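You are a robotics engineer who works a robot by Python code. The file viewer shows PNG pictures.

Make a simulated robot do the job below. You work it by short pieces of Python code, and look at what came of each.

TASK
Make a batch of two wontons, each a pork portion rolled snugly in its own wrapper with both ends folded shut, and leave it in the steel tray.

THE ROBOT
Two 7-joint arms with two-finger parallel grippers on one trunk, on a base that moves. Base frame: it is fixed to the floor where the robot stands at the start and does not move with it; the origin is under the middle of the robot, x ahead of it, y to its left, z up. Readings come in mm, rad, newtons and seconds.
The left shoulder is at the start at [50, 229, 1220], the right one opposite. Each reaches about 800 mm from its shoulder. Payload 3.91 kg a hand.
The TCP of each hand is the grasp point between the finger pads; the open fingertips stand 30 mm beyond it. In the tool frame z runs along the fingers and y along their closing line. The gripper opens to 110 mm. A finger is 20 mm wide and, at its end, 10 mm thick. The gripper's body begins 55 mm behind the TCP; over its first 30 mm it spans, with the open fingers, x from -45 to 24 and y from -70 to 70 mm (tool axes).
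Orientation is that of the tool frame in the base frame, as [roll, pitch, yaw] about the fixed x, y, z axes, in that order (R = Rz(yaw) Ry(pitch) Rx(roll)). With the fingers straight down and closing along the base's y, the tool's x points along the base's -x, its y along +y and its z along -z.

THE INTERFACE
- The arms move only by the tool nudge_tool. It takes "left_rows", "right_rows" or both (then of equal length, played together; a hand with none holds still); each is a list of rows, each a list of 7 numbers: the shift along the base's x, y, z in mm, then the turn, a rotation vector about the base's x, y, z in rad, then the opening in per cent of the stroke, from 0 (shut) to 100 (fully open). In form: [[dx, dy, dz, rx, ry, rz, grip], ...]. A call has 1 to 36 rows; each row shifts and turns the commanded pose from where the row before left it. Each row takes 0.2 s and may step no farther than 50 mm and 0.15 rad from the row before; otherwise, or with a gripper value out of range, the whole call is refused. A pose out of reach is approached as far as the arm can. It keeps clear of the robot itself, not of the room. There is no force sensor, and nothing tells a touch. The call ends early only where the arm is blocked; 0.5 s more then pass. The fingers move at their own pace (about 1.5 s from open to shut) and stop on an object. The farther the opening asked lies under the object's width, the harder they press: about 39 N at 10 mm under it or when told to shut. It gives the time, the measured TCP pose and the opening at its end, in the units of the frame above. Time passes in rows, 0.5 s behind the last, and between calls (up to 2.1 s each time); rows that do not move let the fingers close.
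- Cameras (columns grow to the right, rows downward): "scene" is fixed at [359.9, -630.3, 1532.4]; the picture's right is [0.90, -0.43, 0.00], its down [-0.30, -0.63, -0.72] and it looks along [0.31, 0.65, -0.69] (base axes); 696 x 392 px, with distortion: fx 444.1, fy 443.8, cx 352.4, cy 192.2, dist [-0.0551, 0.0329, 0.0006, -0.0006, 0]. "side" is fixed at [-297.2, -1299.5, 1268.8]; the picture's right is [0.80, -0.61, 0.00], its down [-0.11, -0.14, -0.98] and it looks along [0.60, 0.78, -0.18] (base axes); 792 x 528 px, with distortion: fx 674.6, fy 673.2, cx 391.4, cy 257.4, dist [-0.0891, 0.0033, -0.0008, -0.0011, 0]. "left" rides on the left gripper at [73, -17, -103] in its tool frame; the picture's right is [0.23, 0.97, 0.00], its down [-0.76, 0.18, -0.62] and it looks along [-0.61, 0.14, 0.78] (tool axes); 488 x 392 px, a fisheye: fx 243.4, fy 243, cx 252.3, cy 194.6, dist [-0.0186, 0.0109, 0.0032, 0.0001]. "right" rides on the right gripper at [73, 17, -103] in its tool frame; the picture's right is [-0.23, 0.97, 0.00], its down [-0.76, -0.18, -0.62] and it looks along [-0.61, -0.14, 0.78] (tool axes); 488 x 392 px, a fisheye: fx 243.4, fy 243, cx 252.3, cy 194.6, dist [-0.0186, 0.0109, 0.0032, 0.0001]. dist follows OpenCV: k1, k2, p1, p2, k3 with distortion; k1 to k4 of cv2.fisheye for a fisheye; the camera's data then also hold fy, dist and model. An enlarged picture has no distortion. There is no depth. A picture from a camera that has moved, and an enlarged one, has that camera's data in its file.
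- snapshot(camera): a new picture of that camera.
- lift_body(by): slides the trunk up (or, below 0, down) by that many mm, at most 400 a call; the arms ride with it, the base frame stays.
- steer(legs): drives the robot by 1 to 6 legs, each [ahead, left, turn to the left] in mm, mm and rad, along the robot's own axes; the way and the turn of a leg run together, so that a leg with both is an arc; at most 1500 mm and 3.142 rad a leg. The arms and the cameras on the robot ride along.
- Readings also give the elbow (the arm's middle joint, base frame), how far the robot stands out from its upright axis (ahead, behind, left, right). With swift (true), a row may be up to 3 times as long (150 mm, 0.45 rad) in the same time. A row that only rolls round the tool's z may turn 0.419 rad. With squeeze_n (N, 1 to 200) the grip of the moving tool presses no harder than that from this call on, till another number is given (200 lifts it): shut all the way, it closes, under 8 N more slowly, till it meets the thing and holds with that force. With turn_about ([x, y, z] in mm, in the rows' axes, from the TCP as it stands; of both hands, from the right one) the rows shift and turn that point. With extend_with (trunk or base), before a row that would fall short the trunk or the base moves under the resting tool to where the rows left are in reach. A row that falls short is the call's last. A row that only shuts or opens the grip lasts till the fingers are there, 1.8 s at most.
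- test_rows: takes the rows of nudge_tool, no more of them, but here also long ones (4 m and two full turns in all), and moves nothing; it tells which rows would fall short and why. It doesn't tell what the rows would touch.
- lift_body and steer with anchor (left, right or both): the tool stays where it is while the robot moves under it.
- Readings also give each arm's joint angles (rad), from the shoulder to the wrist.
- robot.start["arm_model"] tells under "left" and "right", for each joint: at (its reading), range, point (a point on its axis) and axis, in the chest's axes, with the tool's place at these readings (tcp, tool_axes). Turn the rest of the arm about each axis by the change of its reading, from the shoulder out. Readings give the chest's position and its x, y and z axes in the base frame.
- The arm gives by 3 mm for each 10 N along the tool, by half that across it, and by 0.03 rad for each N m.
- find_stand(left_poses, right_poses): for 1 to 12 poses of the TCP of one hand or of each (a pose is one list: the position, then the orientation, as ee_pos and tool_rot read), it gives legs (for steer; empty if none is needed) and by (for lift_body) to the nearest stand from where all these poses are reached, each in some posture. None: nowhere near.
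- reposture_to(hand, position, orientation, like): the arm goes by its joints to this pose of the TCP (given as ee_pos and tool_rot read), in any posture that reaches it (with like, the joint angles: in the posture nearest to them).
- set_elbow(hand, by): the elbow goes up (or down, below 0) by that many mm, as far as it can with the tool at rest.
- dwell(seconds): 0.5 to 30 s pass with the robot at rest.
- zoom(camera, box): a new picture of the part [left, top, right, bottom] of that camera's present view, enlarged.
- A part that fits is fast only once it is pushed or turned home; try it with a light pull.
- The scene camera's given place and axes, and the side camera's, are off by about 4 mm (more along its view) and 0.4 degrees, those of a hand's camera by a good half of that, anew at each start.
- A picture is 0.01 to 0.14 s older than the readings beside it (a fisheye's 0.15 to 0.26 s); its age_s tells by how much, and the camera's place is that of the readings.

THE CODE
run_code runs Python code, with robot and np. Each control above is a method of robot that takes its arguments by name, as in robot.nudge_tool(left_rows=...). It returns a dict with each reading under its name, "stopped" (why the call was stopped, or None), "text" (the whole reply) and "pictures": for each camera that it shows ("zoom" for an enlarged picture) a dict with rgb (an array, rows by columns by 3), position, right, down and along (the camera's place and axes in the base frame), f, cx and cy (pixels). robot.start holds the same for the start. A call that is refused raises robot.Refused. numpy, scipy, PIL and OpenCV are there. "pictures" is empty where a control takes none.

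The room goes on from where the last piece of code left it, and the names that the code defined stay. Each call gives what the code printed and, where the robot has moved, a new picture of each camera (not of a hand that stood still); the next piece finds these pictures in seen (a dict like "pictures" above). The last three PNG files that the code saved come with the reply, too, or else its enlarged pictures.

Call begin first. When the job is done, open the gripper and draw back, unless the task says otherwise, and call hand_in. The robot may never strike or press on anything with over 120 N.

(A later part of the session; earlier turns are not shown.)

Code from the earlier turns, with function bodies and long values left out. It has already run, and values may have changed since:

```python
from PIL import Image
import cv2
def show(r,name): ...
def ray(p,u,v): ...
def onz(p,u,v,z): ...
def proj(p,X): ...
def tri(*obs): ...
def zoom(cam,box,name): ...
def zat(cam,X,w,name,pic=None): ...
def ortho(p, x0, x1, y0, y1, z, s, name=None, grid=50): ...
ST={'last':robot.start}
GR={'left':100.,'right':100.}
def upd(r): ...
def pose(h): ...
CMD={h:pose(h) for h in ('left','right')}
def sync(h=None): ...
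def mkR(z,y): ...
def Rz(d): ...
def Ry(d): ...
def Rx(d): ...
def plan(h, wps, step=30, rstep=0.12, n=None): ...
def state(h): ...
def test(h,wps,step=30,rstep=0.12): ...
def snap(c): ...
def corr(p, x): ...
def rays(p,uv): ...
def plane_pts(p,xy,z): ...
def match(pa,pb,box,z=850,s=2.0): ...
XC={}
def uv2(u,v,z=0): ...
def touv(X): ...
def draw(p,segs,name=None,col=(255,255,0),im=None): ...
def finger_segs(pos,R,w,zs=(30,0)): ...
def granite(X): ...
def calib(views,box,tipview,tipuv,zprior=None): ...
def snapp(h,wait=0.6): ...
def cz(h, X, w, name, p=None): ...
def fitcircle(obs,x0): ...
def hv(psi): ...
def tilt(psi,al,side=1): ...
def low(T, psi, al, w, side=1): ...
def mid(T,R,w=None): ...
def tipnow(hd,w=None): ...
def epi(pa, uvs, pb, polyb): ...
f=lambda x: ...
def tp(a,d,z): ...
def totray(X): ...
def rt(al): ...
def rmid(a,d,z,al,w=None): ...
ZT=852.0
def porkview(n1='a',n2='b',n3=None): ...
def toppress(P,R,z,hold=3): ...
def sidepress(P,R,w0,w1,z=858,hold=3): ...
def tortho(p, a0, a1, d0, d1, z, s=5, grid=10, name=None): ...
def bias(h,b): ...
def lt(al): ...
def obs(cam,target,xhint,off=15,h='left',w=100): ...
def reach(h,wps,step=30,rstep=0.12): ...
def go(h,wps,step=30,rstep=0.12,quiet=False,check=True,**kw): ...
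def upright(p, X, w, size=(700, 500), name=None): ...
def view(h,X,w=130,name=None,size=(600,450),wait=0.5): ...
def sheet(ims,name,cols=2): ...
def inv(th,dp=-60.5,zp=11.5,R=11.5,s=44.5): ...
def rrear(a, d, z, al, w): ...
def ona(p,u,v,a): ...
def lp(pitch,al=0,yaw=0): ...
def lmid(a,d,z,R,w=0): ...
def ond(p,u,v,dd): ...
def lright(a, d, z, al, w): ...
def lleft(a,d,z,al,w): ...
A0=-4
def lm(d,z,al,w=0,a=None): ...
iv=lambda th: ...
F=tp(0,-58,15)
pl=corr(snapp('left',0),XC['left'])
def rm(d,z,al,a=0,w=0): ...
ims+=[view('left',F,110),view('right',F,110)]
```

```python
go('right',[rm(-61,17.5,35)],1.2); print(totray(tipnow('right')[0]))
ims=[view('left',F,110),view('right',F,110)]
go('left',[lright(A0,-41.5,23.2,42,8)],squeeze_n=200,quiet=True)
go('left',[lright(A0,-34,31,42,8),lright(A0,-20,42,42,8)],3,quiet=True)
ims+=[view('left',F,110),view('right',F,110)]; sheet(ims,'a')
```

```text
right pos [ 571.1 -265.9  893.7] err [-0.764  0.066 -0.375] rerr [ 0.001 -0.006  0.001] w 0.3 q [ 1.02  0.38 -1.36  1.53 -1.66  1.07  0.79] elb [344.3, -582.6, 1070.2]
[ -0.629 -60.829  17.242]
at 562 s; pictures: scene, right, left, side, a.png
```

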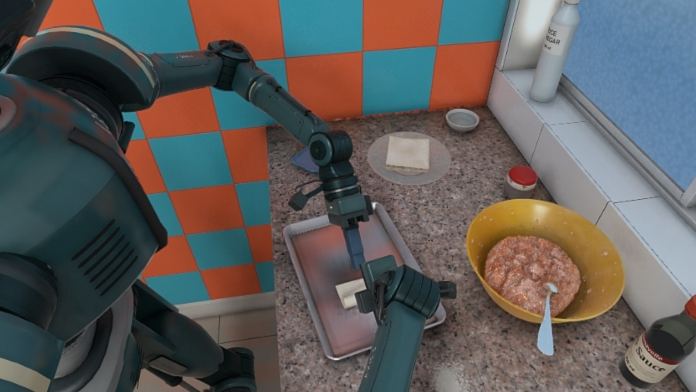

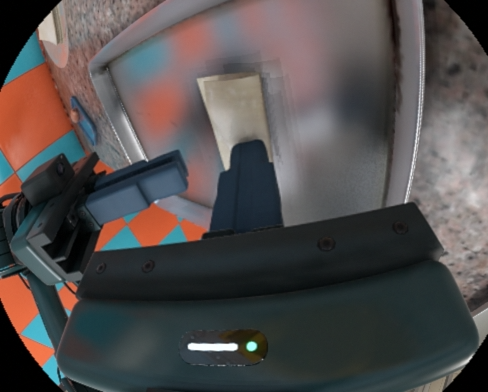

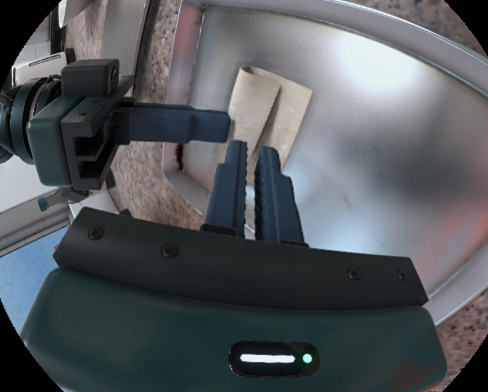

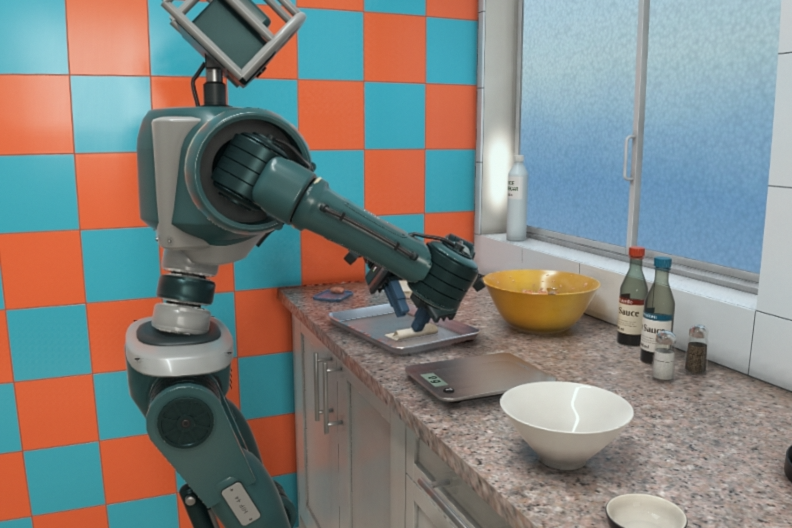

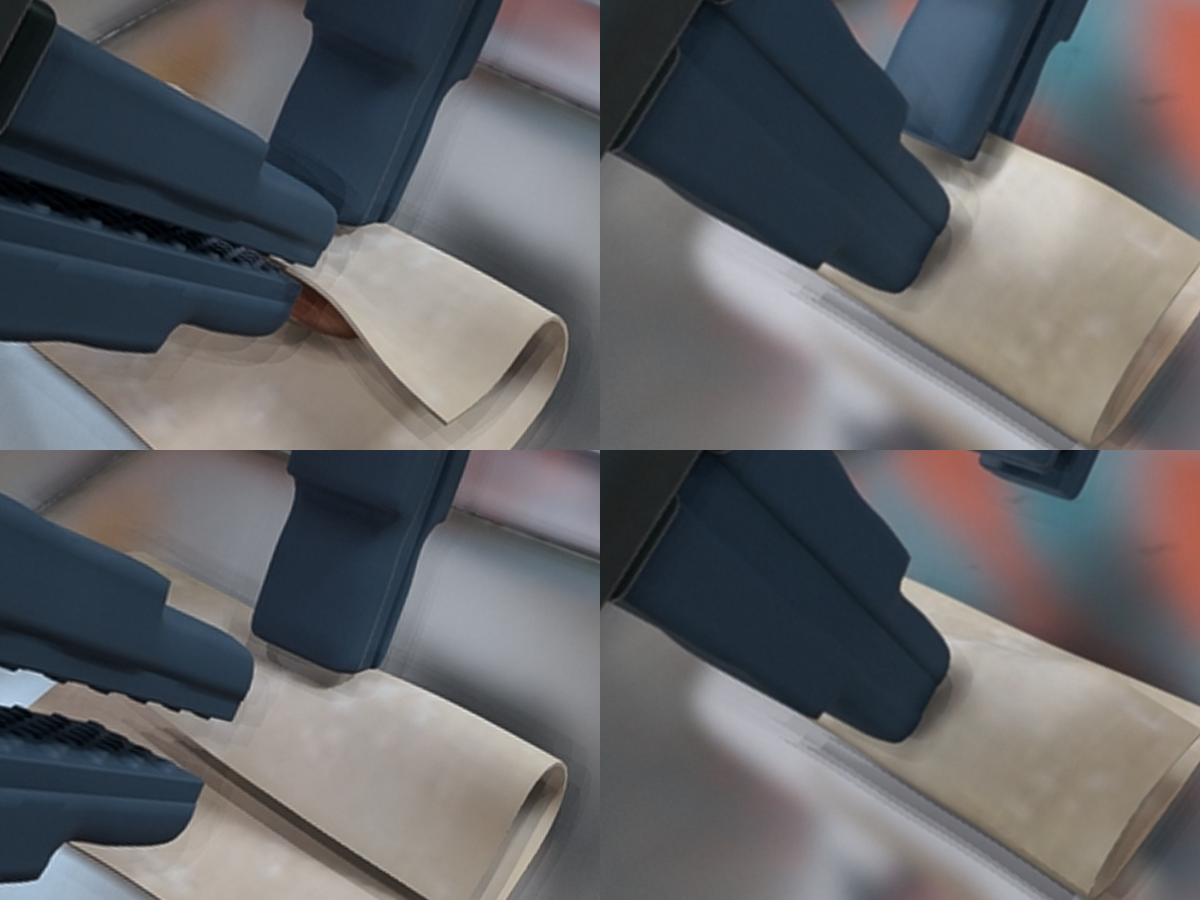

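```python
wp=[lm(20,60,30,0,a=-20),lmid(-55,0,55,lp(40,10)),lmid(-62,-25,48,lp(48,0))]
go('left',wp,15,0.1)
q=view('left',tp(-10,-50,12),110,'a',size=(800,550)); print(ST['last']['left_elbow'])
```

```text
left pos [ 491.6 -206.2  921.9] err [-0.404  0.109  1.826] rerr [-0.004 -0.001 -0.005] w 0.0 q [ 0.94  0.42 -1.76  2.28  0.06 -1.99  1.9 ] elb [508.6, 60.0, 1042.2]
[507.5, 59.2, 1045.2]
at 565 s; pictures: scene, left, side, a.png
```

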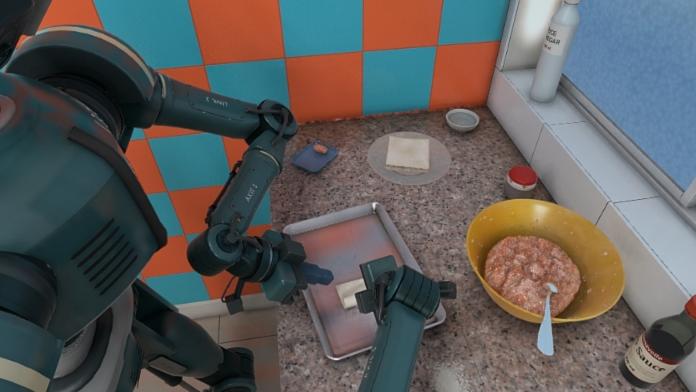

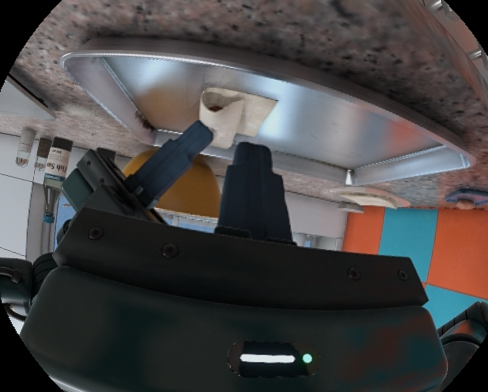

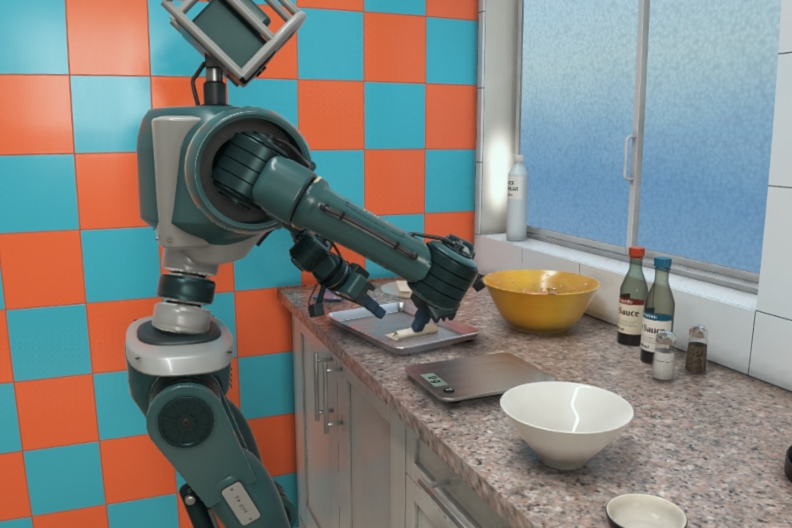

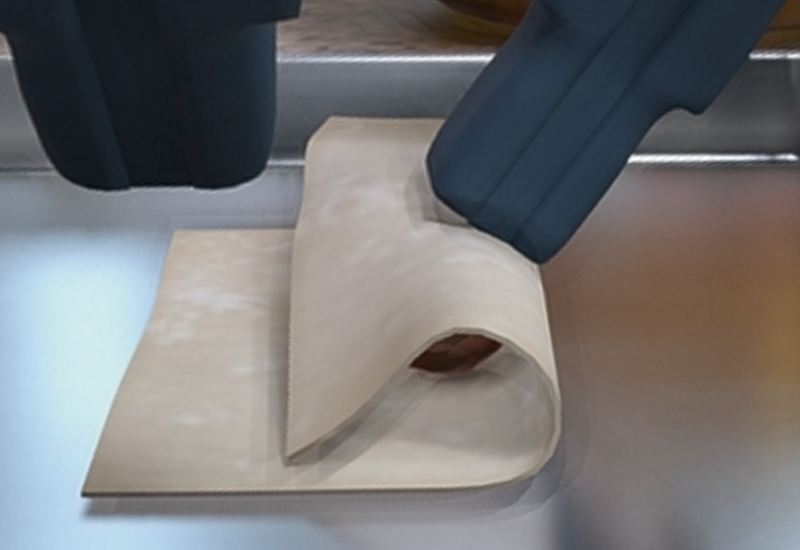

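```python
print('near',[np.round(ona(q,*uv,-49),1) for uv in [(288,458),(380,395),(460,330),(530,358),(558,420),(480,486),(84,494)]])
print('far',ona(q,330,117,47), totray(onz(q,174,230,853)))
for uv in [(290,350),(296,250),(303,190),(308,145)]: print(uv,[np.round(ona(q,*uv,a),1) for a in (-20,0,20)])
p=ims[2]
E=epi(p,[(200,292),(260,330),(330,380),(400,440)],q,[(288,458),(290,350),(296,250),(303,190),(308,145),(330,117)]); print([totray(e) for e in E])
```

```text
near [array([-49. , -35.2,   3.7]), array([-49. , -45.8,  11.3]), array([-49. , -54.8,  19.1]), array([-49. , -62.8,  15.5]), array([-49. , -66.3,   7.8]), array([-49. , -57.4,  -0.5]), array([-49. , -11.7,  -0.4])]
far [ 47.    -40.842  20.626] [ 46.576 -13.519   1.   ]
(290, 350) [array([-20. , -34.9,   5.2]), array([  0. , -34.4,  -2.9]), array([ 20. , -33.8, -11. ])]
(296, 250) [array([-20. , -36. ,  19.2]), array([ -0. , -35.6,  12.5]), array([ 20. , -35.1,   5.9])]
(303, 190) [array([-20. , -37.1,  27.2]), array([ -0. , -36.8,  21.4]), array([ 20. , -36.4,  15.6])]
(308, 145) [array([-20. , -37.9,  33.2]), array([ -0. , -37.6,  28. ]), array([ 20. , -37.4,  22.8])]
(200, 292) (array([ 581.465, -224.218,  865.303]), [0.0, 0.0])
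(260, 330) (array([ 568.656, -222.891,  863.7  ]), [0.0, 0.0])
(330, 380) (array([ 554.393, -221.428,  860.528]), [0.0, 0.0])
(400, 440) (array([ 540.581, -220.195,  854.342]), [0.1, 0.1])
[array([  6.296, -35.834,  13.303]), array([ -6.578, -35.516,  11.7  ]), array([-20.912, -35.178,   8.528]), array([-34.778, -35.032,   2.342])]
at 565 s; pictures: none, as the robot has not moved
```

```python
RT=lp(46)
go('left',[lmid(-20,-15,35,RT),lmid(5,-19,17,RT)],6)
F=tp(-10,-48,12)
ims=[view('left',F,100)]
go('left',[lmid(5,-23,16,RT),lmid(5,-27,13,RT)],1.5)
ims.append(view('left',F,100))
go('left',[lmid(5,-30,10.5,RT)],1.2); print(totray(tipnow('left')[0]))
ims.append(view('left',F,100)); ims.append(view('right',tp(20,-48,12),110)); sheet(ims,'a')
```

```text
left pos [ 559.1 -206.   892.1] err [-0.88  -0.359  2.26 ] rerr [ 0.004  0.001 -0.002] w 0.0 q [ 0.97  0.52 -1.71  2.1   0.13 -1.71  1.83] elb [513.7, 89.2, 1061.1]
left pos [ 558.5 -214.4  887.3] err [-0.853 -0.784  1.46 ] rerr [ 0.004 -0.001 -0.003] w 0.0 q [ 0.98  0.48 -1.72  2.08  0.14 -1.72  1.84] elb [516.9, 77.9, 1059.1]
left pos [ 559.3 -216.7  884.5] err [ 0.183 -0.093  1.16 ] rerr [ 0.005 -0.001  0.001] w 0.0 q [ 0.98  0.48 -1.72  2.06  0.14 -1.71  1.84] elb [516.6, 80.3, 1059.9]
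[  5.193 -29.968  11.664]
at 573 s; pictures: scene, left, side, a.png
```

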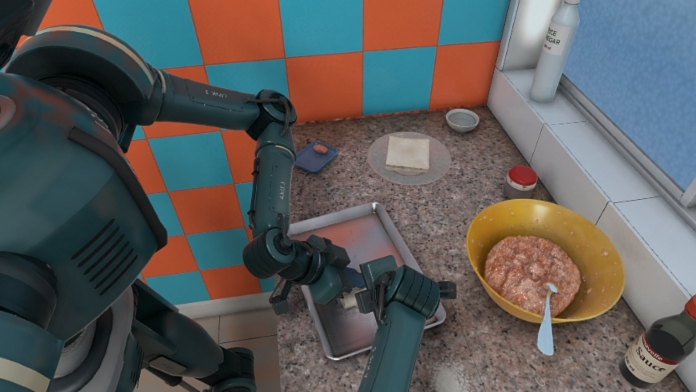

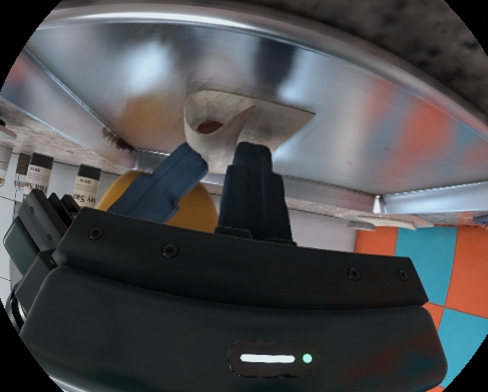

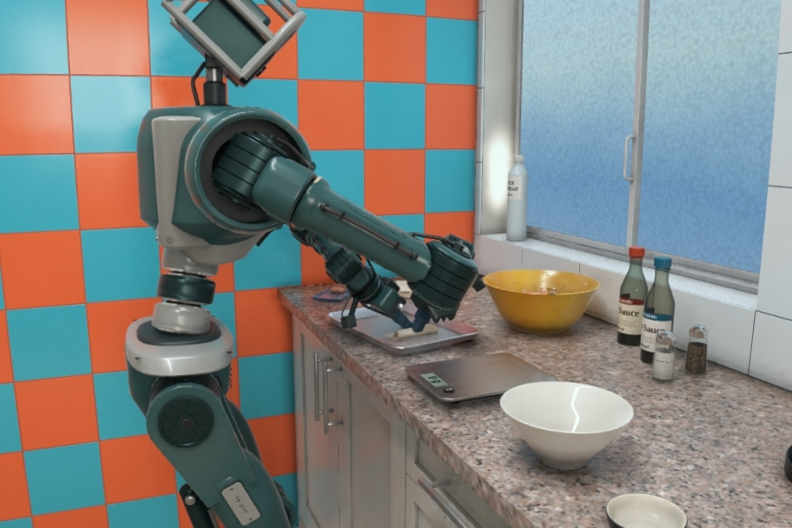

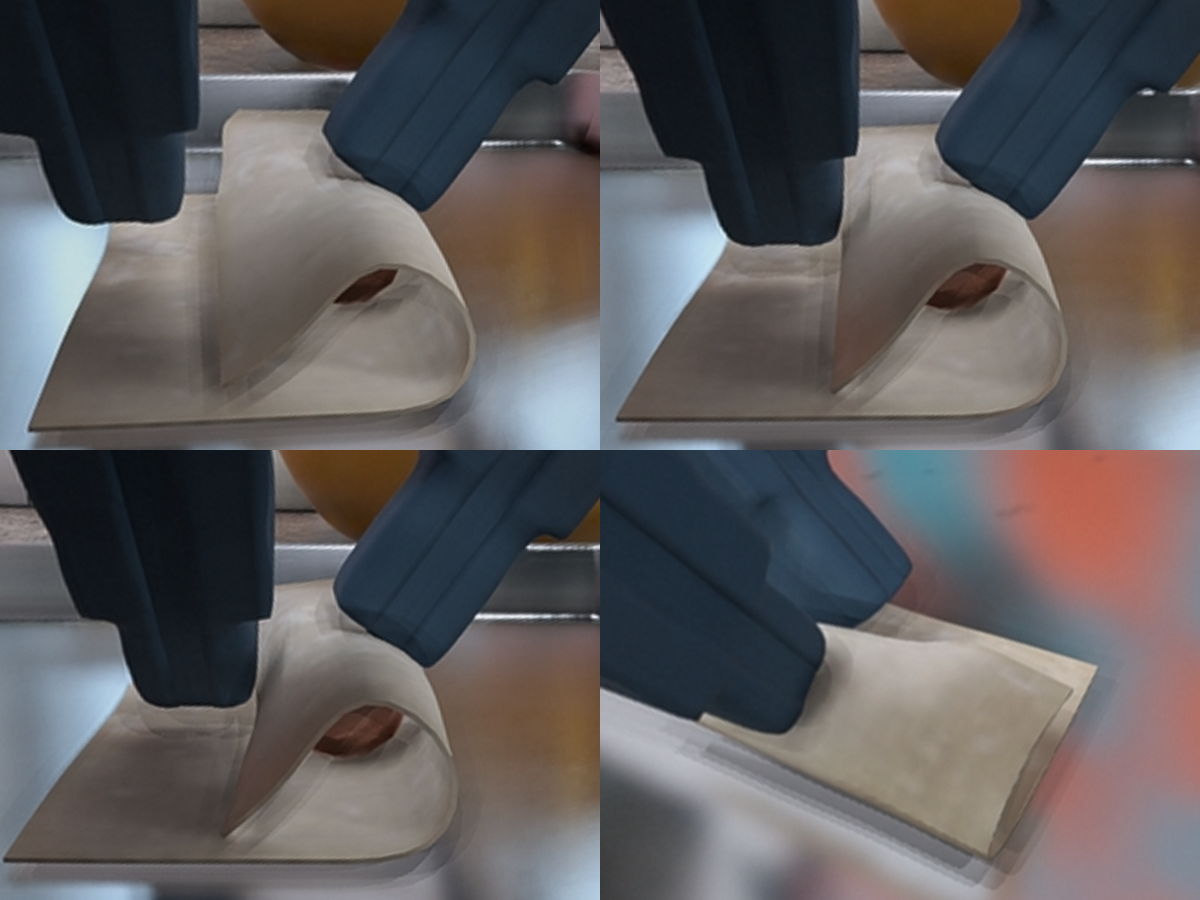

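```python
def go2(wl,wr,n=4,**kw):
    # both hands, waypoint by waypoint, n rows each
    rl,el,gl=plan('left',wl,n=n); rr,er,gr=plan('right',wr,n=n)
    t=robot.test_rows(left_rows=rl,right_rows=rr)['text']
    if 'every row is in reach' not in t: raise RuntimeError(t)
    r=upd(robot.nudge_tool(left_rows=rl,right_rows=rr,**kw))
    if r.get('stopped'): sync(); print(r['text']); raise RuntimeError('blocked')
    CMD['left'],CMD['right']=el,er; GR['left'],GR['right']=gl,gr
    for h in CMD:
        if np.linalg.norm(pose(h)[0]-CMD[h][0])>7: print(r['text']); sync(h); raise RuntimeError('short')
    print('L',totray(sum(tipnow('left'))/2),'R',totray(sum(tipnow('right'))/2))
def rroll(c,al,t,rho=8.8,a=0,zc=11.5):
    s,co=np.sin(np.radians(al)),np.cos(np.radians(al))
    return rmid(a,c-rho*s+t*co,zc+rho*co+t*s,al,0)
go('left',[lmid(5,-32.5,9.3,RT)],1,quiet=True)
ims=[view('left',F,100)]
go2([lmid(5,-30.8,9.3,RT),lmid(5,-29,9.3,RT)],[rroll(-52.5,25,-1.9),rroll(-50.5,15,-1.9)])
ims.append(view('left',F,100))
go2([lmid(5,-26,9.3,RT)],[rroll(-47,15,1.6)],n=6)
ims.append(view('left',F,100)); ims.append(view('right',tp(20,-45,12),110)); sheet(ims,'a')
```

```text
L [  4.249 -29.441   9.964] R [ -0.538 -54.901  18.844]
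L [  3.016 -26.529  11.864] R [  0.63  -48.031  21.16 ]
at 580 s; pictures: scene, right, left, side, a.png
```

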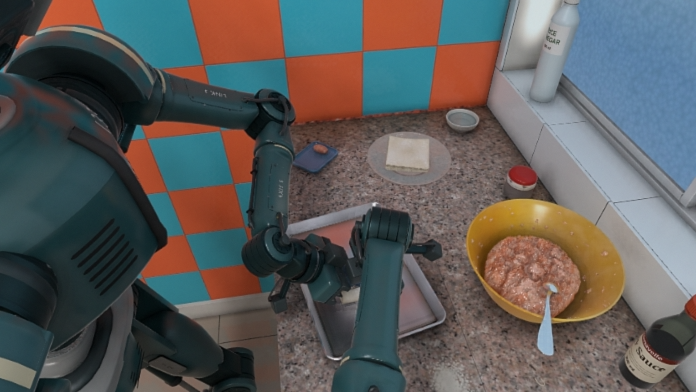

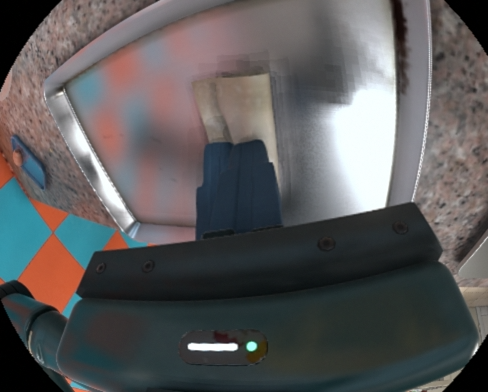

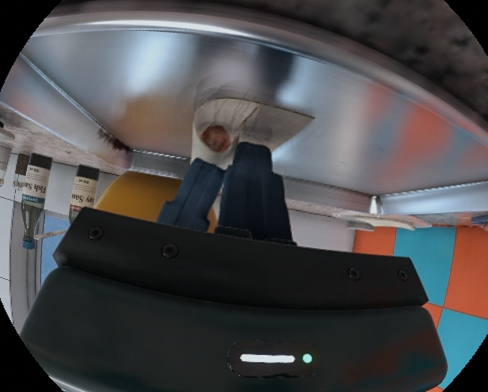

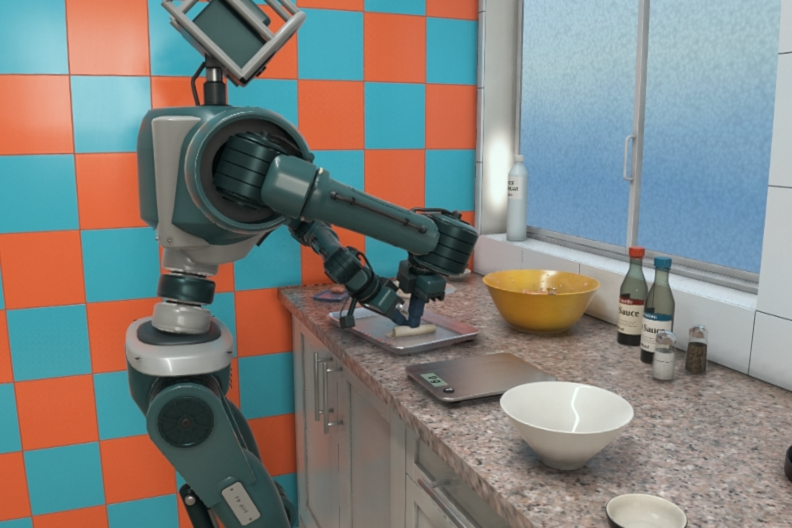

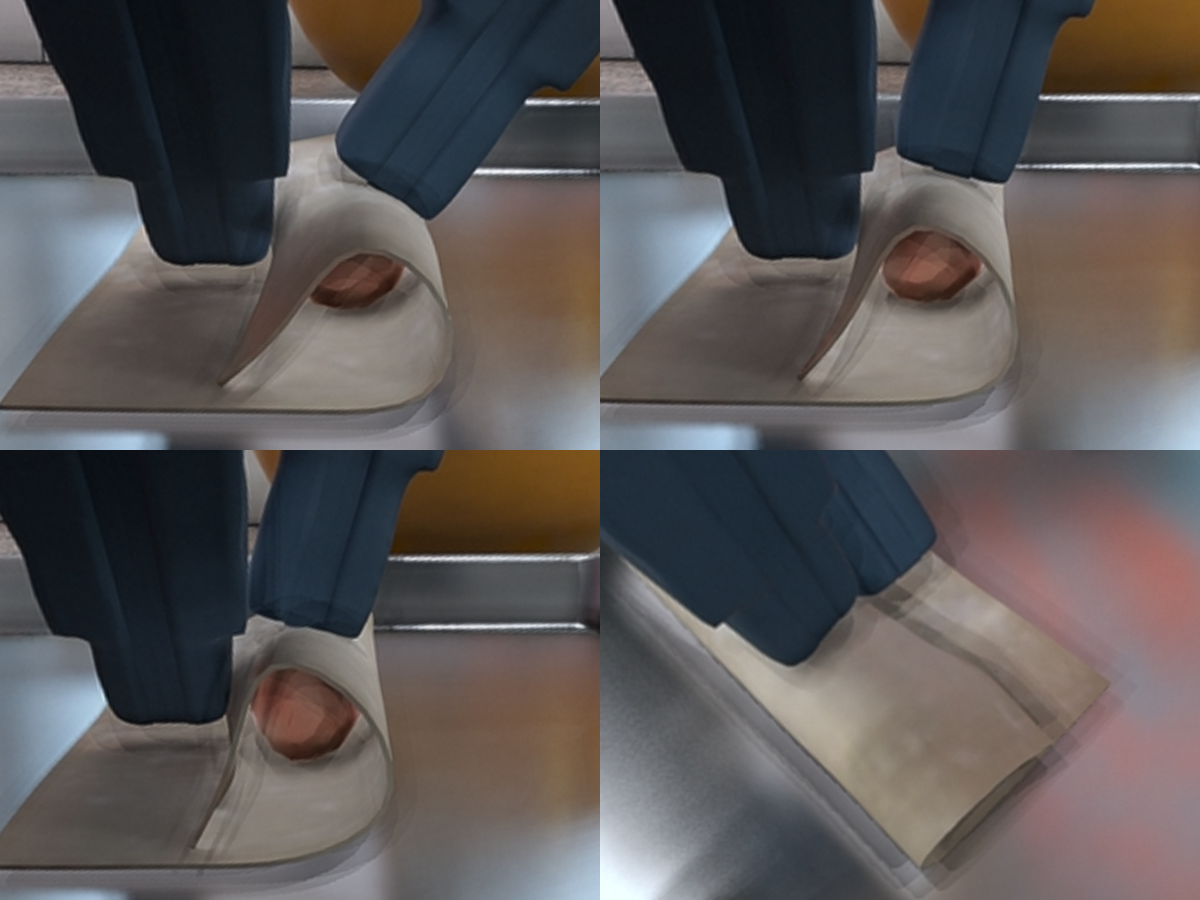

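```python
go('left',[lmid(3,-21,10,RT)],1.5,quiet=True)
q=view('left',tp(-10,-42,10),80,'a',size=(800,560))
print([np.round(ona(q,*uv,-49),1) for uv in [(400,280)]])
q2=view('right',tp(25,-42,12),100,'b',size=(700,500))
```

```text
[array([-49. , -40.6,  21.6])]
at 582 s; pictures: scene, left, side, a.png, b.png
```

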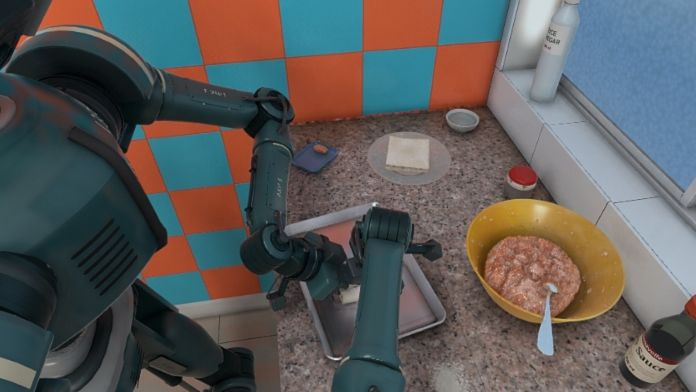

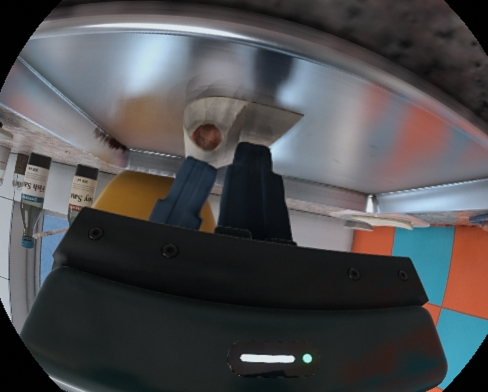

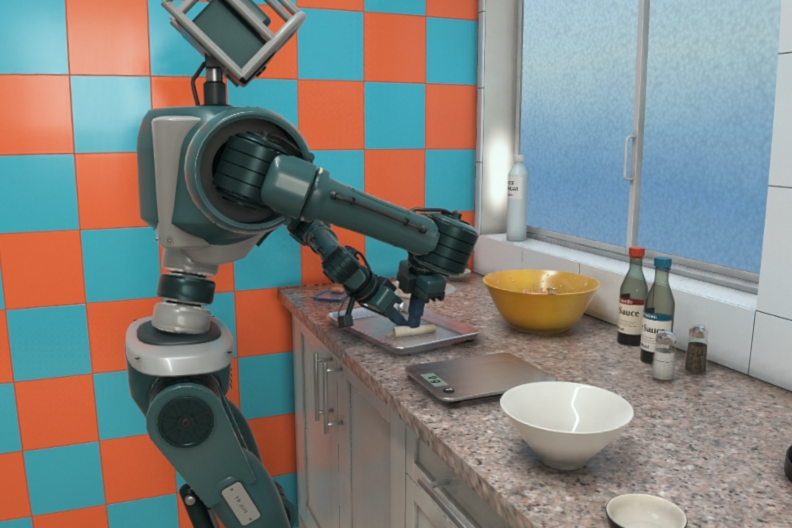

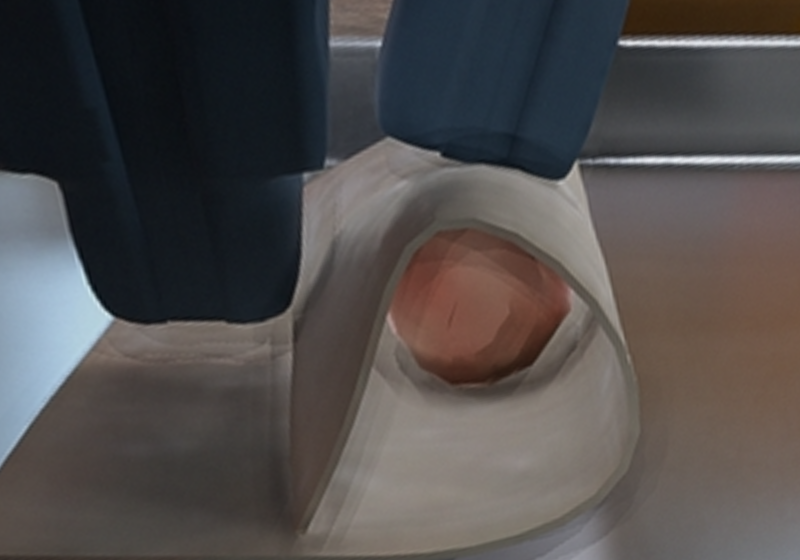

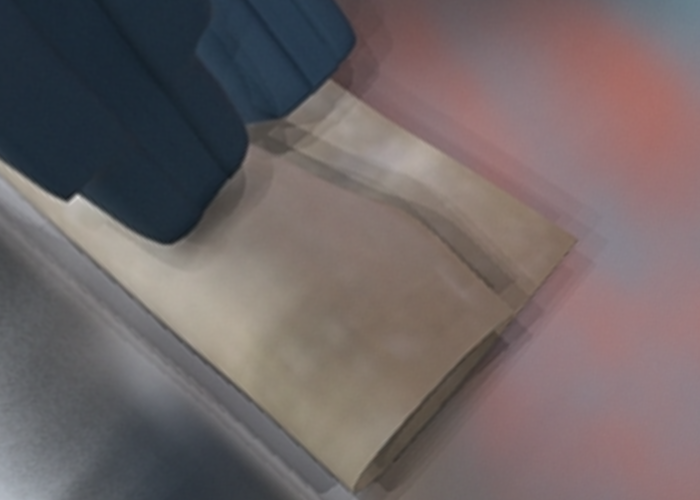

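```python
print('near',[np.round(ona(q,*uv,-49),1) for uv in [(305,533),(350,400),(390,280),(420,232),(465,222),(540,255),(610,330),(635,420),(600,500),(480,548)]])
print('pork',[np.round(ona(q,*uv,-14),1) for uv in [(392,310),(568,300),(470,385)]])
print('far lip',[np.round(totray(onz(q2,*uv,ZT+z)),1) for uv in [(510,315),(410,205),(330,180),(255,150)] for z in (3,10)])
print('tail',totray(onz(q2,577,240,ZT+1)), 'far corner',ona(q2,513,316,46.5),ona(q2,358,490,46.5))
E=epi(q2,[(410,205),(330,180),(255,150)],q,[(305,533),(292,430),(294,350),(300,290),(320,250),(335,225)]); print([totray(e) for e in E])
```

```text
near [array([-49. , -33.5,   1.9]), array([-49. , -37. ,  12.5]), array([-49. , -39.9,  21.6]), array([-49. , -42. ,  25.1]), array([-49. , -45.2,  25.8]), array([-49. , -50.6,  23.3]), array([-49. , -55.8,  17.6]), array([-49. , -58. ,  10.6]), array([-49. , -55.6,   4.2]), array([-49. , -46.7,   0.4])]
pork [array([-14. , -41.1,   8.1]), array([-14. , -58.3,   9. ]), array([-14. , -48.8,   0.2])]
far lip [array([ 47.4, -32.6,   3. ]), array([ 48.5, -36. ,  10. ]), array([ 24.5, -25.8,   3. ]), array([ 26.8, -29.6,  10. ]), array([ 11.7, -29.5,   3. ]), array([ 14.6, -33.2,  10. ]), array([ -1.5, -32.2,   3. ]), array([  2.1, -35.7,  10. ])]
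tail [ 48.389 -14.324   1.   ] far corner [ 46.5   -28.259  -5.376] [ 46.5   -68.95   10.231]
(410, 205) (array([ 600.88 , -220.326,  857.044]), [3.1, 3.1])
(330, 180) (array([ 587.276, -219.224,  854.857]), [0.8, 0.8])
(255, 150) (array([ 572.772, -218.631,  852.446]), [0.0, 0.0])
[array([ 25.346, -30.431,   5.044]), array([ 11.697, -30.4  ,   2.857]), array([ -2.809, -30.947,   0.446])]
at 582 s; pictures: none, as the robot has not moved
```

```python
go('left',[lmid(-3.5,-19,8.8,RT)],2,quiet=True)
go('left',[lmid(-3.5,-25,8.6,RT)],1,quiet=True); print(totray(tipnow('left')[0]))
F=tp(-10,-42,10)
ims=[view('left',F,80)]
go('left',[lmid(-3.5,-30,8.6,RT)],1,quiet=True); print(totray(tipnow('left')[0]))
ims+=[view('left',F,80),view('right',tp(25,-42,12),100)]; sheet(ims,'a')
```

```text
[ -5.538 -24.895  10.664]
[ -5.498 -30.5     9.764]
at 587 s; pictures: scene, left, side, a.png
```

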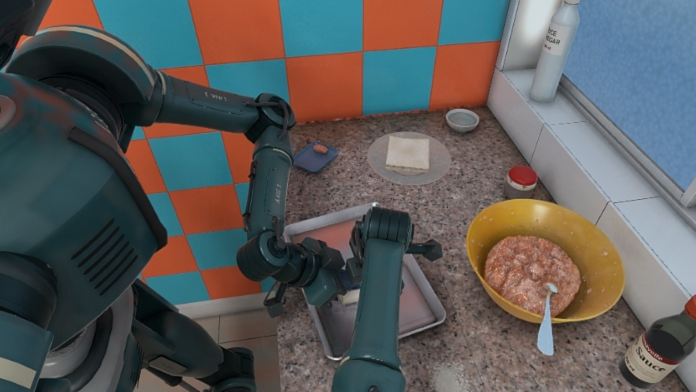

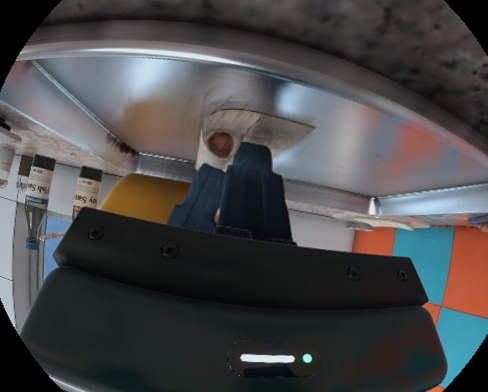

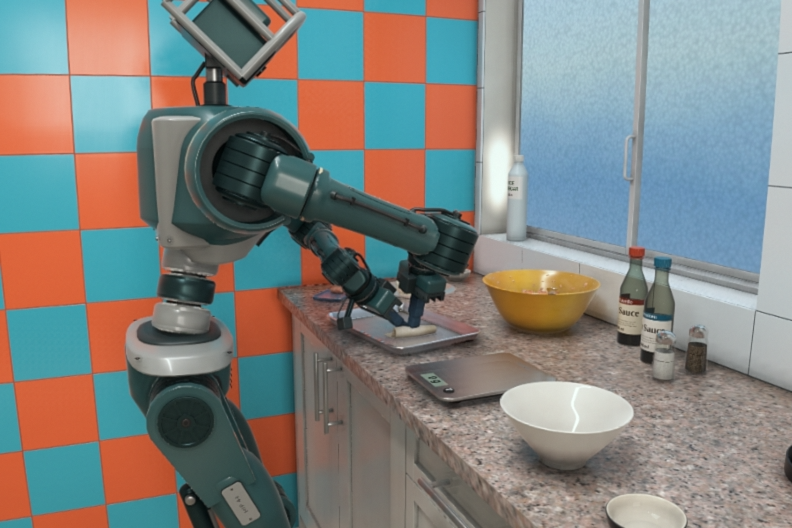

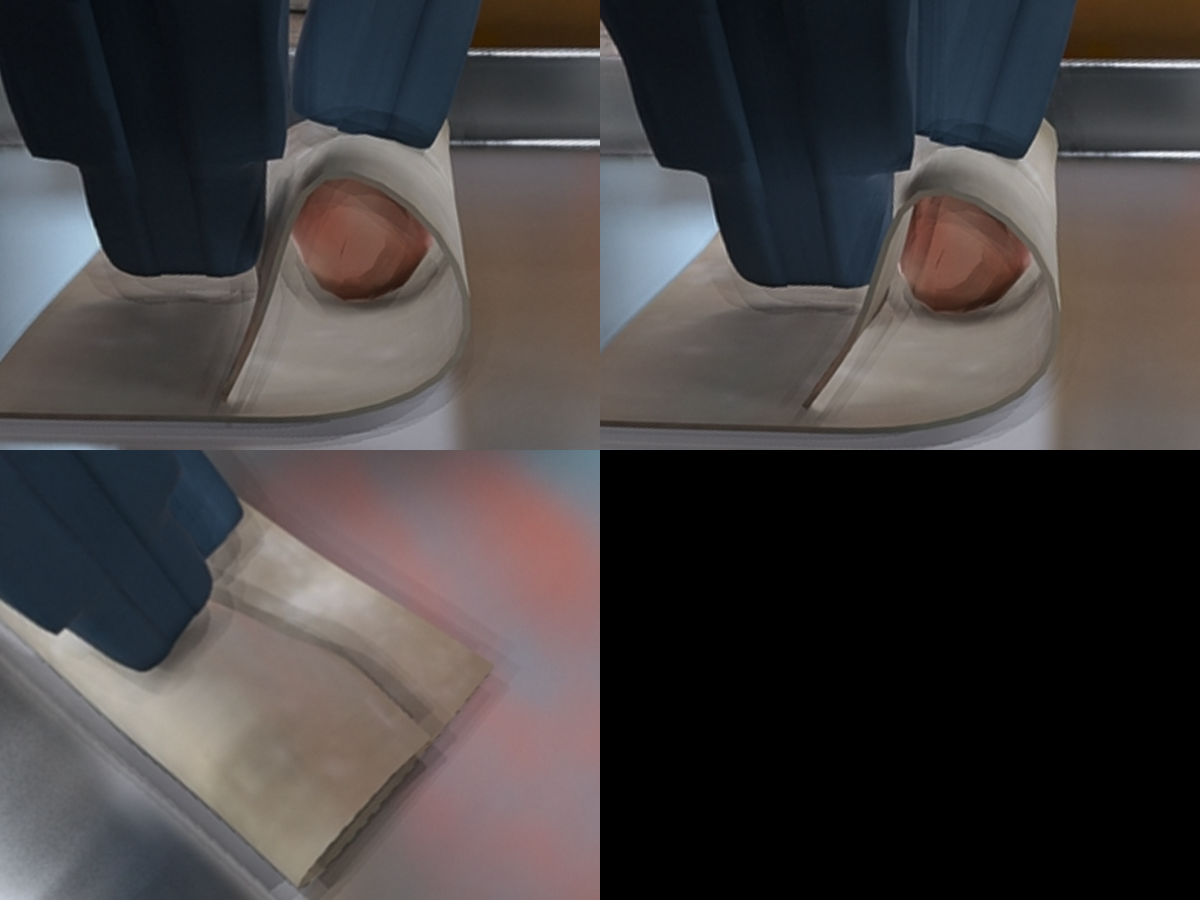

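```python
def look(name='v',X=None,wl=90,wr=130,ws=170):
    X=tp(0,-40,8) if X is None else X
    ims=[view('left',X,wl),view('right',X,wr,wait=0),view('scene',X,ws,wait=0),view('side',X,ws+60,wait=0)]
    sheet(ims,name); return ims
V=look()
```

```text
at 588 s; pictures: scene, side, v.png
```

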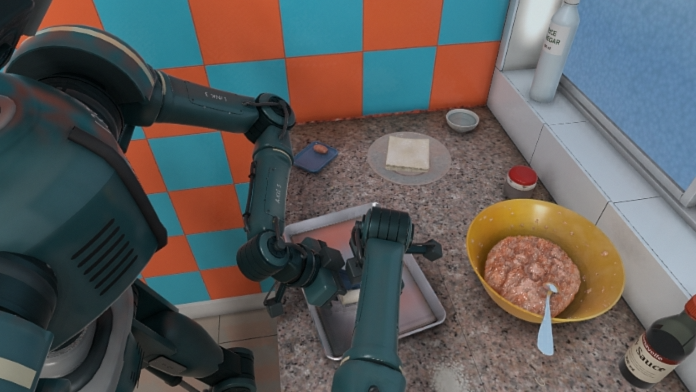

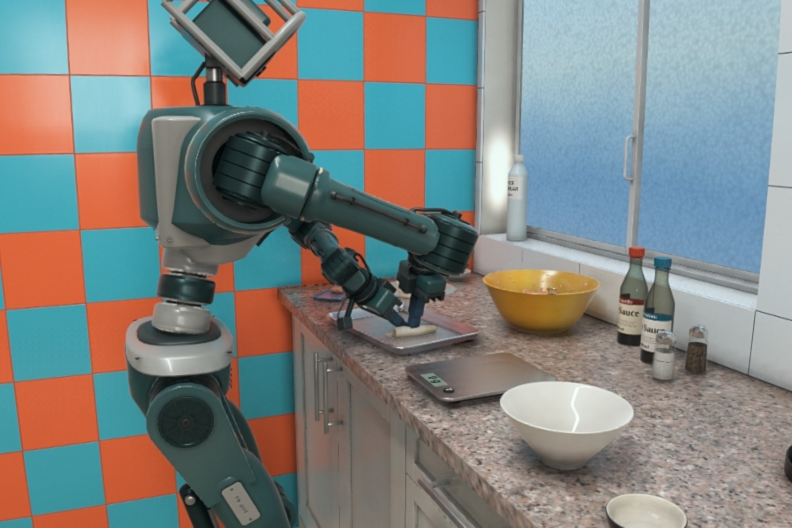

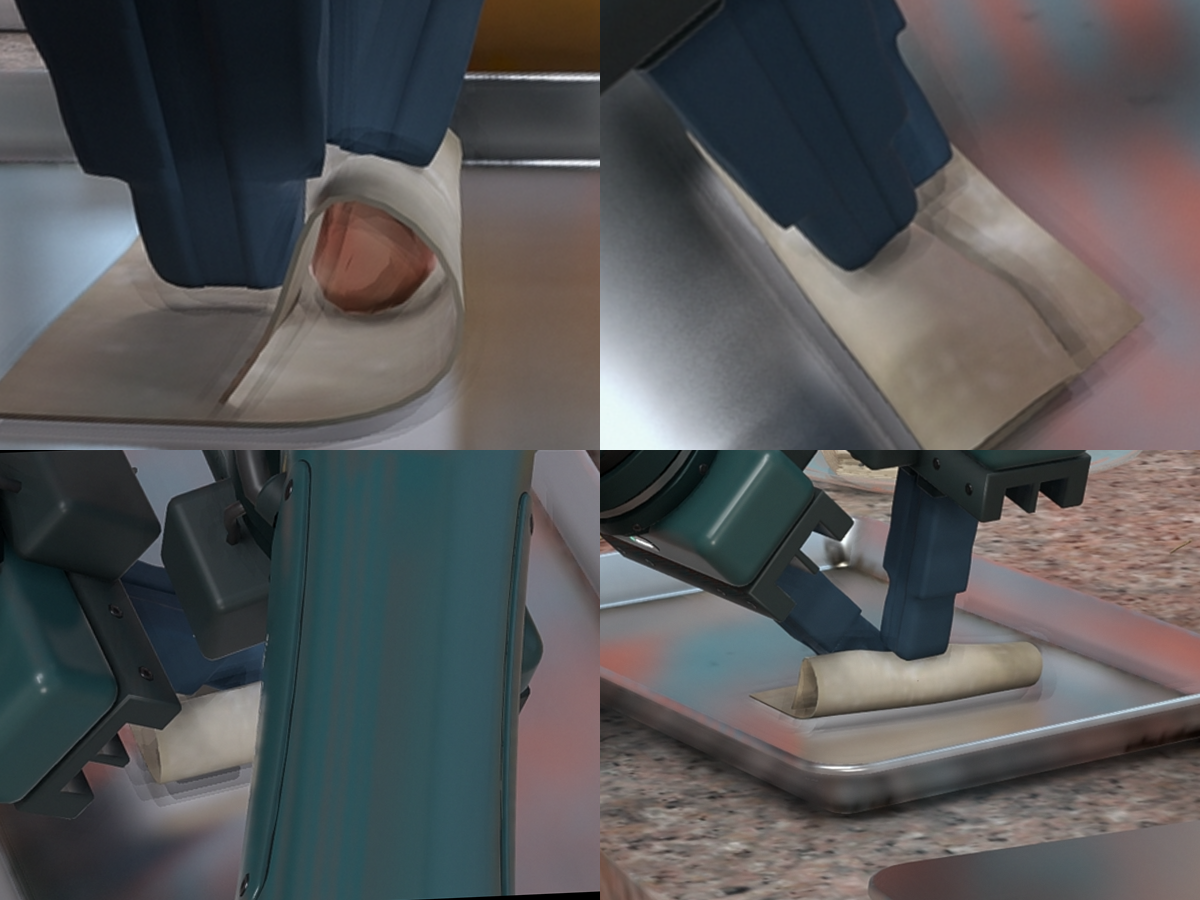

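```python
from scipy.optimize import minimize
def boxes(h,w):
    s=-17 if h=='left' else 17
    B=[('tipA',[-10,w/2,10],[10,w/2+10,30]),('tipB',[-10,-w/2-10,10],[10,-w/2,30]),
       ('fA',[-11,w/2,-55],[11,w/2+15,10]),('fB',[-11,-w/2-15,-55],[11,-w/2,10]),
       ('body',[-45,-70,-85],[24,70,-55]),('back',[-45,-50,-190],[45,50,-85]),('cam',[45,s-25,-130],[98,s+25,-85])]
    return [(n,np.array(a,float),np.array(b,float)) for n,a,b in B]
def boxdist(p1,R1,b1,p2,R2,b2):
    # alternating projection between two boxes; negative: overlap depth by SAT
    M1,M2=R1.as_matrix(),R2.as_matrix()
    c1=p1+M1@((b1[1]+b1[2])/2); c2=p2+M2@((b2[1]+b2[2])/2); h1=(b1[2]-b1[1])/2; h2=(b2[2]-b2[1])/2
    axs=[M1[:,i] for i in range(3)]+[M2[:,i] for i in range(3)]+[np.cross(M1[:,i],M2[:,j]) for i in range(3) for j in range(3)]
    best=-1e9
    for a in axs:
        n=np.linalg.norm(a)
        if n<1e-6: continue
        a=a/n; s=abs((c2-c1)@a)-np.abs(M1.T@a)@h1-np.abs(M2.T@a)@h2; best=max(best,s)
    return best
def clear(L,Rr,top=3):
    out=[]
    for b1 in boxes('left',L[2] or 0):
        for b2 in boxes('right',Rr[2] or 0):
            out.append((round(float(boxdist(L[0],L[1],b1,Rr[0],Rr[1],b2)),1),b1[0],b2[0]))
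    return sorted(out)[:top]
def lowest(h,P):
    # lowest corner of each box, tray coords
    o=[]
    for n,a,b in boxes(h,P[2] or 0):
        C=np.array([[x,y,z] for x in (a[0],b[0]) for y in (a[1],b[1]) for z in (a[2],b[2])]); W=P[0]+P[1].apply(C)
        o.append((n,totray(W[np.argmin(W[:,2])]).round(1).tolist()))
    return o
print(clear(lmid(-3.5,-30,8.6,RT),rroll(-47,15,1.6),5))
def drawhand(p,h,im=None,col=(0,255,0)):
    im=np.ascontiguousarray(p['rgb'].copy()) if im is None else im
    P,R=pose(h); w=ST['last'][h+'_gripper_width']
    for n,a,b in boxes(h,max(w,0)):
        C=np.array([[x,y,z] for x in (a[0],b[0]) for y in (a[1],b[1]) for z in (a[2],b[2])]); uv=proj(p,P+R.apply(C))
        for i in range(8):
            for j in range(i+1,8):
                if bin(i^j).count('1')==1: cv2.line(im,tuple(int(x) for x in uv[i]),tuple(int(x) for x in uv[j]),col,1,cv2.LINE_AA)
    return im
v=view('side',tp(-40,-40,80),360,size=(1100,800),wait=0)
im=drawhand(v,'left'); im=drawhand(v,'right',im,(255,255,0)); Image.fromarray(im).save('h1.png')
v=view('scene',tp(-40,-40,60),360,size=(1100,800),wait=0)
im=drawhand(v,'left'); im=drawhand(v,'right',im,(255,255,0)); Image.fromarray(im).save('h2.png')
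```

```text
[(-11.6, 'body', 'body'), (-1.9, 'tipB', 'tipB'), (0.2, 'fB', 'tipB'), (5.1, 'fB', 'tipA'), (7.6, 'fB', 'fB')]
at 588 s; pictures: h1.png, h2.png
```

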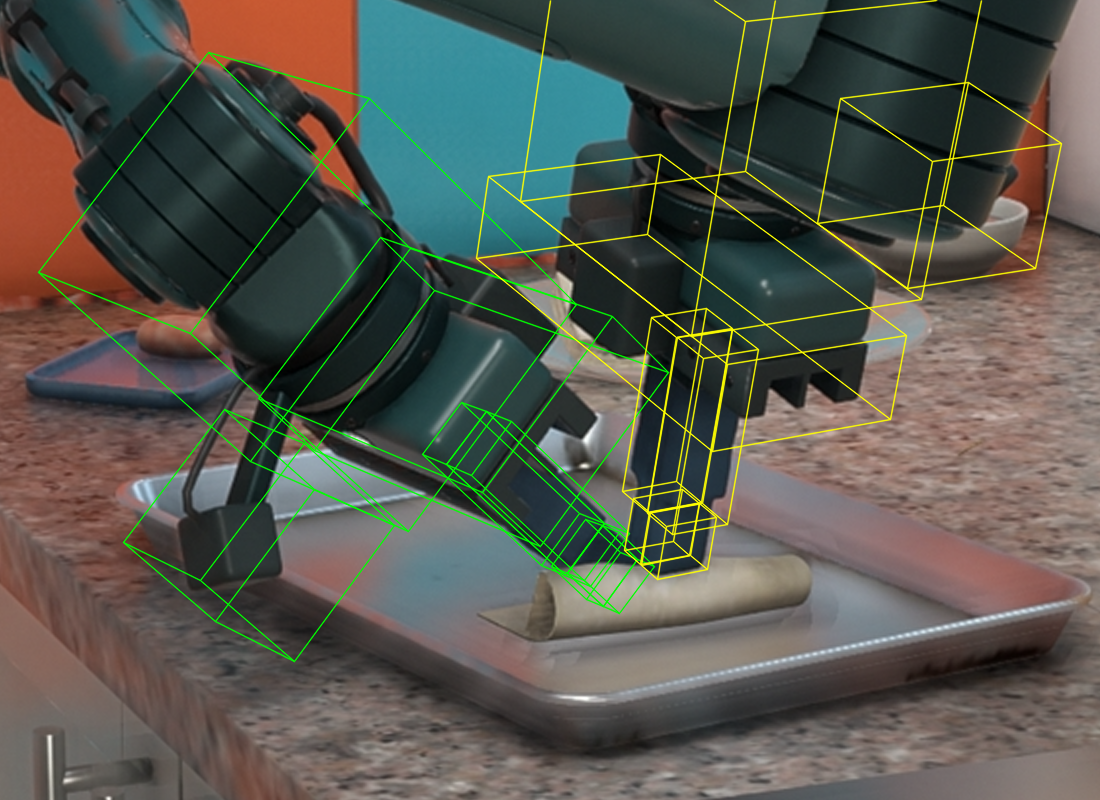

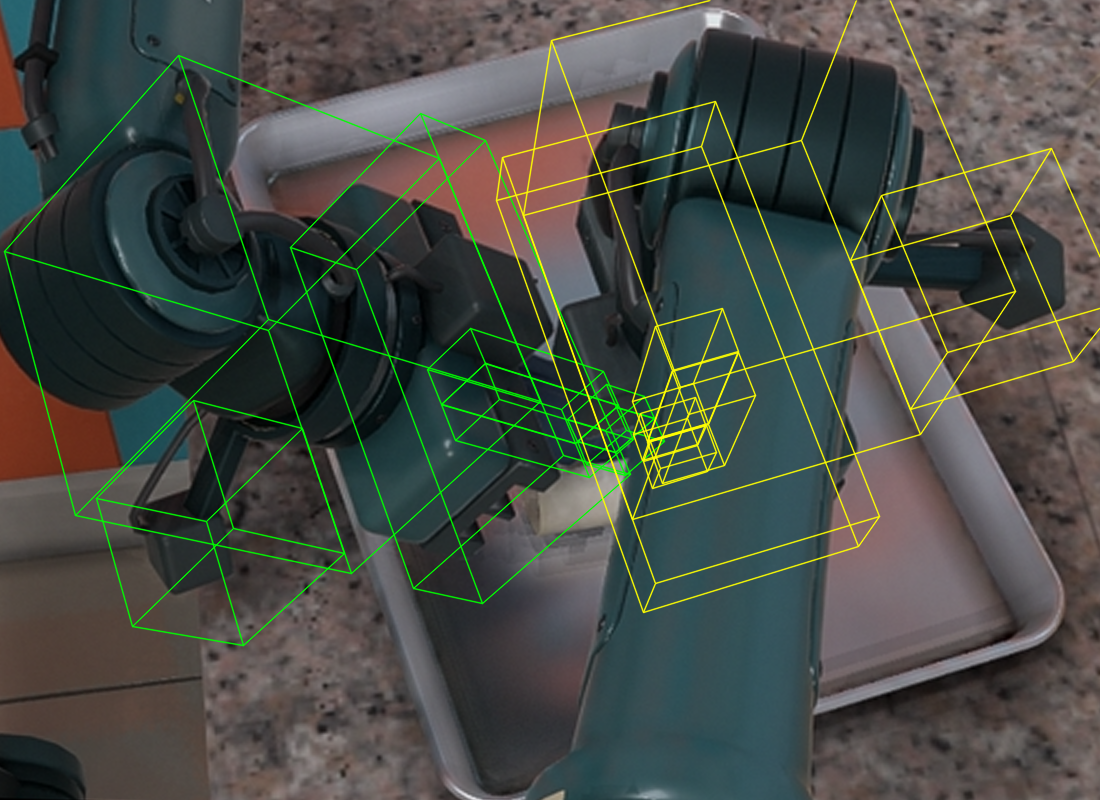

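```python
def boxes(h,w):
    s=-17 if h=='left' else 17
    B=[('tipA',[-9.5,w/2,10],[9.5,w/2+10,30]),('tipB',[-9.5,-w/2-10,10],[9.5,-w/2,30]),
       ('fA',[-11,w/2,-55],[11,w/2+15,10]),('fB',[-11,-w/2-15,-55],[11,-w/2,10]),
       ('body',[-25,-53,-102],[25,53,-55]),('box',[-46,-18,-105],[-24,18,-56]),('back',[-42,-42,-190],[42,42,-102]),('cam',[58,s-16,-128],[92,s+16,-98])]
    return [(n,np.array(a,float),np.array(b,float)) for n,a,b in B]
v=view('side',tp(-40,-40,80),360,size=(900,650),wait=0)
im=drawhand(v,'left'); im1=drawhand(v,'right',im,(255,255,0))
v=view('scene',tp(-40,-40,60),360,size=(900,650),wait=0)
im=drawhand(v,'left'); im2=drawhand(v,'right',im,(255,255,0)); sheet([im1,im2],'h1')
print(clear(lmid(-3.5,-30,8.6,RT),rroll(-47,15,1.6),5))
def wall(a,d,z,pitch=46,al=0,yaw=0,w=0):
    # left hand closed: its lowest right-hand corner at (a,d,z)
    R=lp(pitch,al,yaw); return (tp(a,d,z)-R.apply([9.5,-10-w/2,30]),R,w)
for al in (0,10,15):
  for a in (-10,-14):
    for c,A,t in [(-47,15,1.6),(-44,15,4.6),(-41.5,15,7),(-39,2,7)]:
        L=wall(a,-40+c+47,1.5+20*np.sin(np.radians(al)),46,al); print(al,a,c,clear(L,rroll(c,A,t),2))
print(lowest('left',wall(-10,-40,6.7,46,15)))
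```

```text
[(-1.9, 'tipB', 'tipB'), (0.7, 'fB', 'tipB'), (4.6, 'box', 'box'), (5.2, 'fB', 'tipA'), (7.6, 'fB', 'fB')]
0 -10 -47 [(-1.9, 'tipB', 'tipB'), (0.6, 'fB', 'tipB')]
0 -10 -44 [(-3.5, 'tipB', 'tipB'), (0.6, 'fB', 'tipB')]
0 -10 -41.5 [(-3.5, 'tipB', 'tipB'), (-0.6, 'box', 'box')]
0 -10 -39 [(-5.1, 'box', 'box'), (-4.9, 'tipB', 'tipB')]
0 -14 -47 [(-0.8, 'tipB', 'tipB'), (4.6, 'box', 'box')]
0 -14 -44 [(-0.8, 'tipB', 'tipB'), (1.7, 'box', 'box')]
0 -14 -41.5 [(-0.8, 'tipB', 'tipB'), (-0.1, 'box', 'box')]
0 -14 -39 [(-2.3, 'box', 'box'), (-2.2, 'tipB', 'tipB')]
10 -10 -47 [(1.2, 'fB', 'tipB'), (1.2, 'tipB', 'tipB')]
10 -10 -44 [(-1.5, 'tipB', 'tipB'), (0.6, 'fB', 'tipB')]
10 -10 -41.5 [(-3.7, 'tipB', 'tipB'), (0.6, 'fB', 'tipB')]
10 -10 -39 [(-6.8, 'tipB', 'tipB'), (-4.7, 'box', 'box')]
10 -14 -47 [(1.2, 'tipB', 'tipB'), (4.6, 'fB', 'tipB')]
10 -14 -44 [(-1.5, 'tipB', 'tipB'), (4.6, 'fB', 'tipB')]
10 -14 -41.5 [(-2.3, 'tipB', 'tipB'), (4.6, 'fB', 'tipB')]
10 -14 -39 [(-4.4, 'tipB', 'tipB'), (-4.2, 'box', 'box')]
15 -10 -47 [(2.4, 'tipB', 'tipB'), (3.8, 'fB', 'tipB')]
15 -10 -44 [(-0.2, 'tipB', 'tipB'), (1.1, 'fB', 'tipB')]
15 -10 -41.5 [(-2.3, 'tipB', 'tipB'), (0.6, 'fB', 'tipB')]
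15 -10 -39 [(-5.7, 'tipB', 'tipB'), (0.6, 'fB', 'tipB')]
15 -14 -47 [(2.4, 'tipB', 'tipB'), (5.6, 'fB', 'tipB')]
15 -14 -44 [(-0.2, 'tipB', 'tipB'), (4.6, 'fB', 'tipB')]
15 -14 -41.5 [(-2.3, 'tipB', 'tipB'), (4.6, 'fB', 'tipB')]
15 -14 -39 [(-5.3, 'tipB', 'tipB'), (3.8, 'box', 'box')]
[('tipA', [-10.0, -20.7, 1.5]), ('tipB', [-10.0, -30.3, 4.1]), ('fA', [-25.4, -12.5, 12.6]), ('fB', [-25.4, -27.0, 16.5]), ('body', [-81.9, 33.2, 36.7]), ('box', [-48.6, 8.7, 80.4]), ('back', [-127.5, 27.9, 59.2]), ('cam', [-159.4, -23.7, 32.9])]
at 588 s; pictures: h1.png
```

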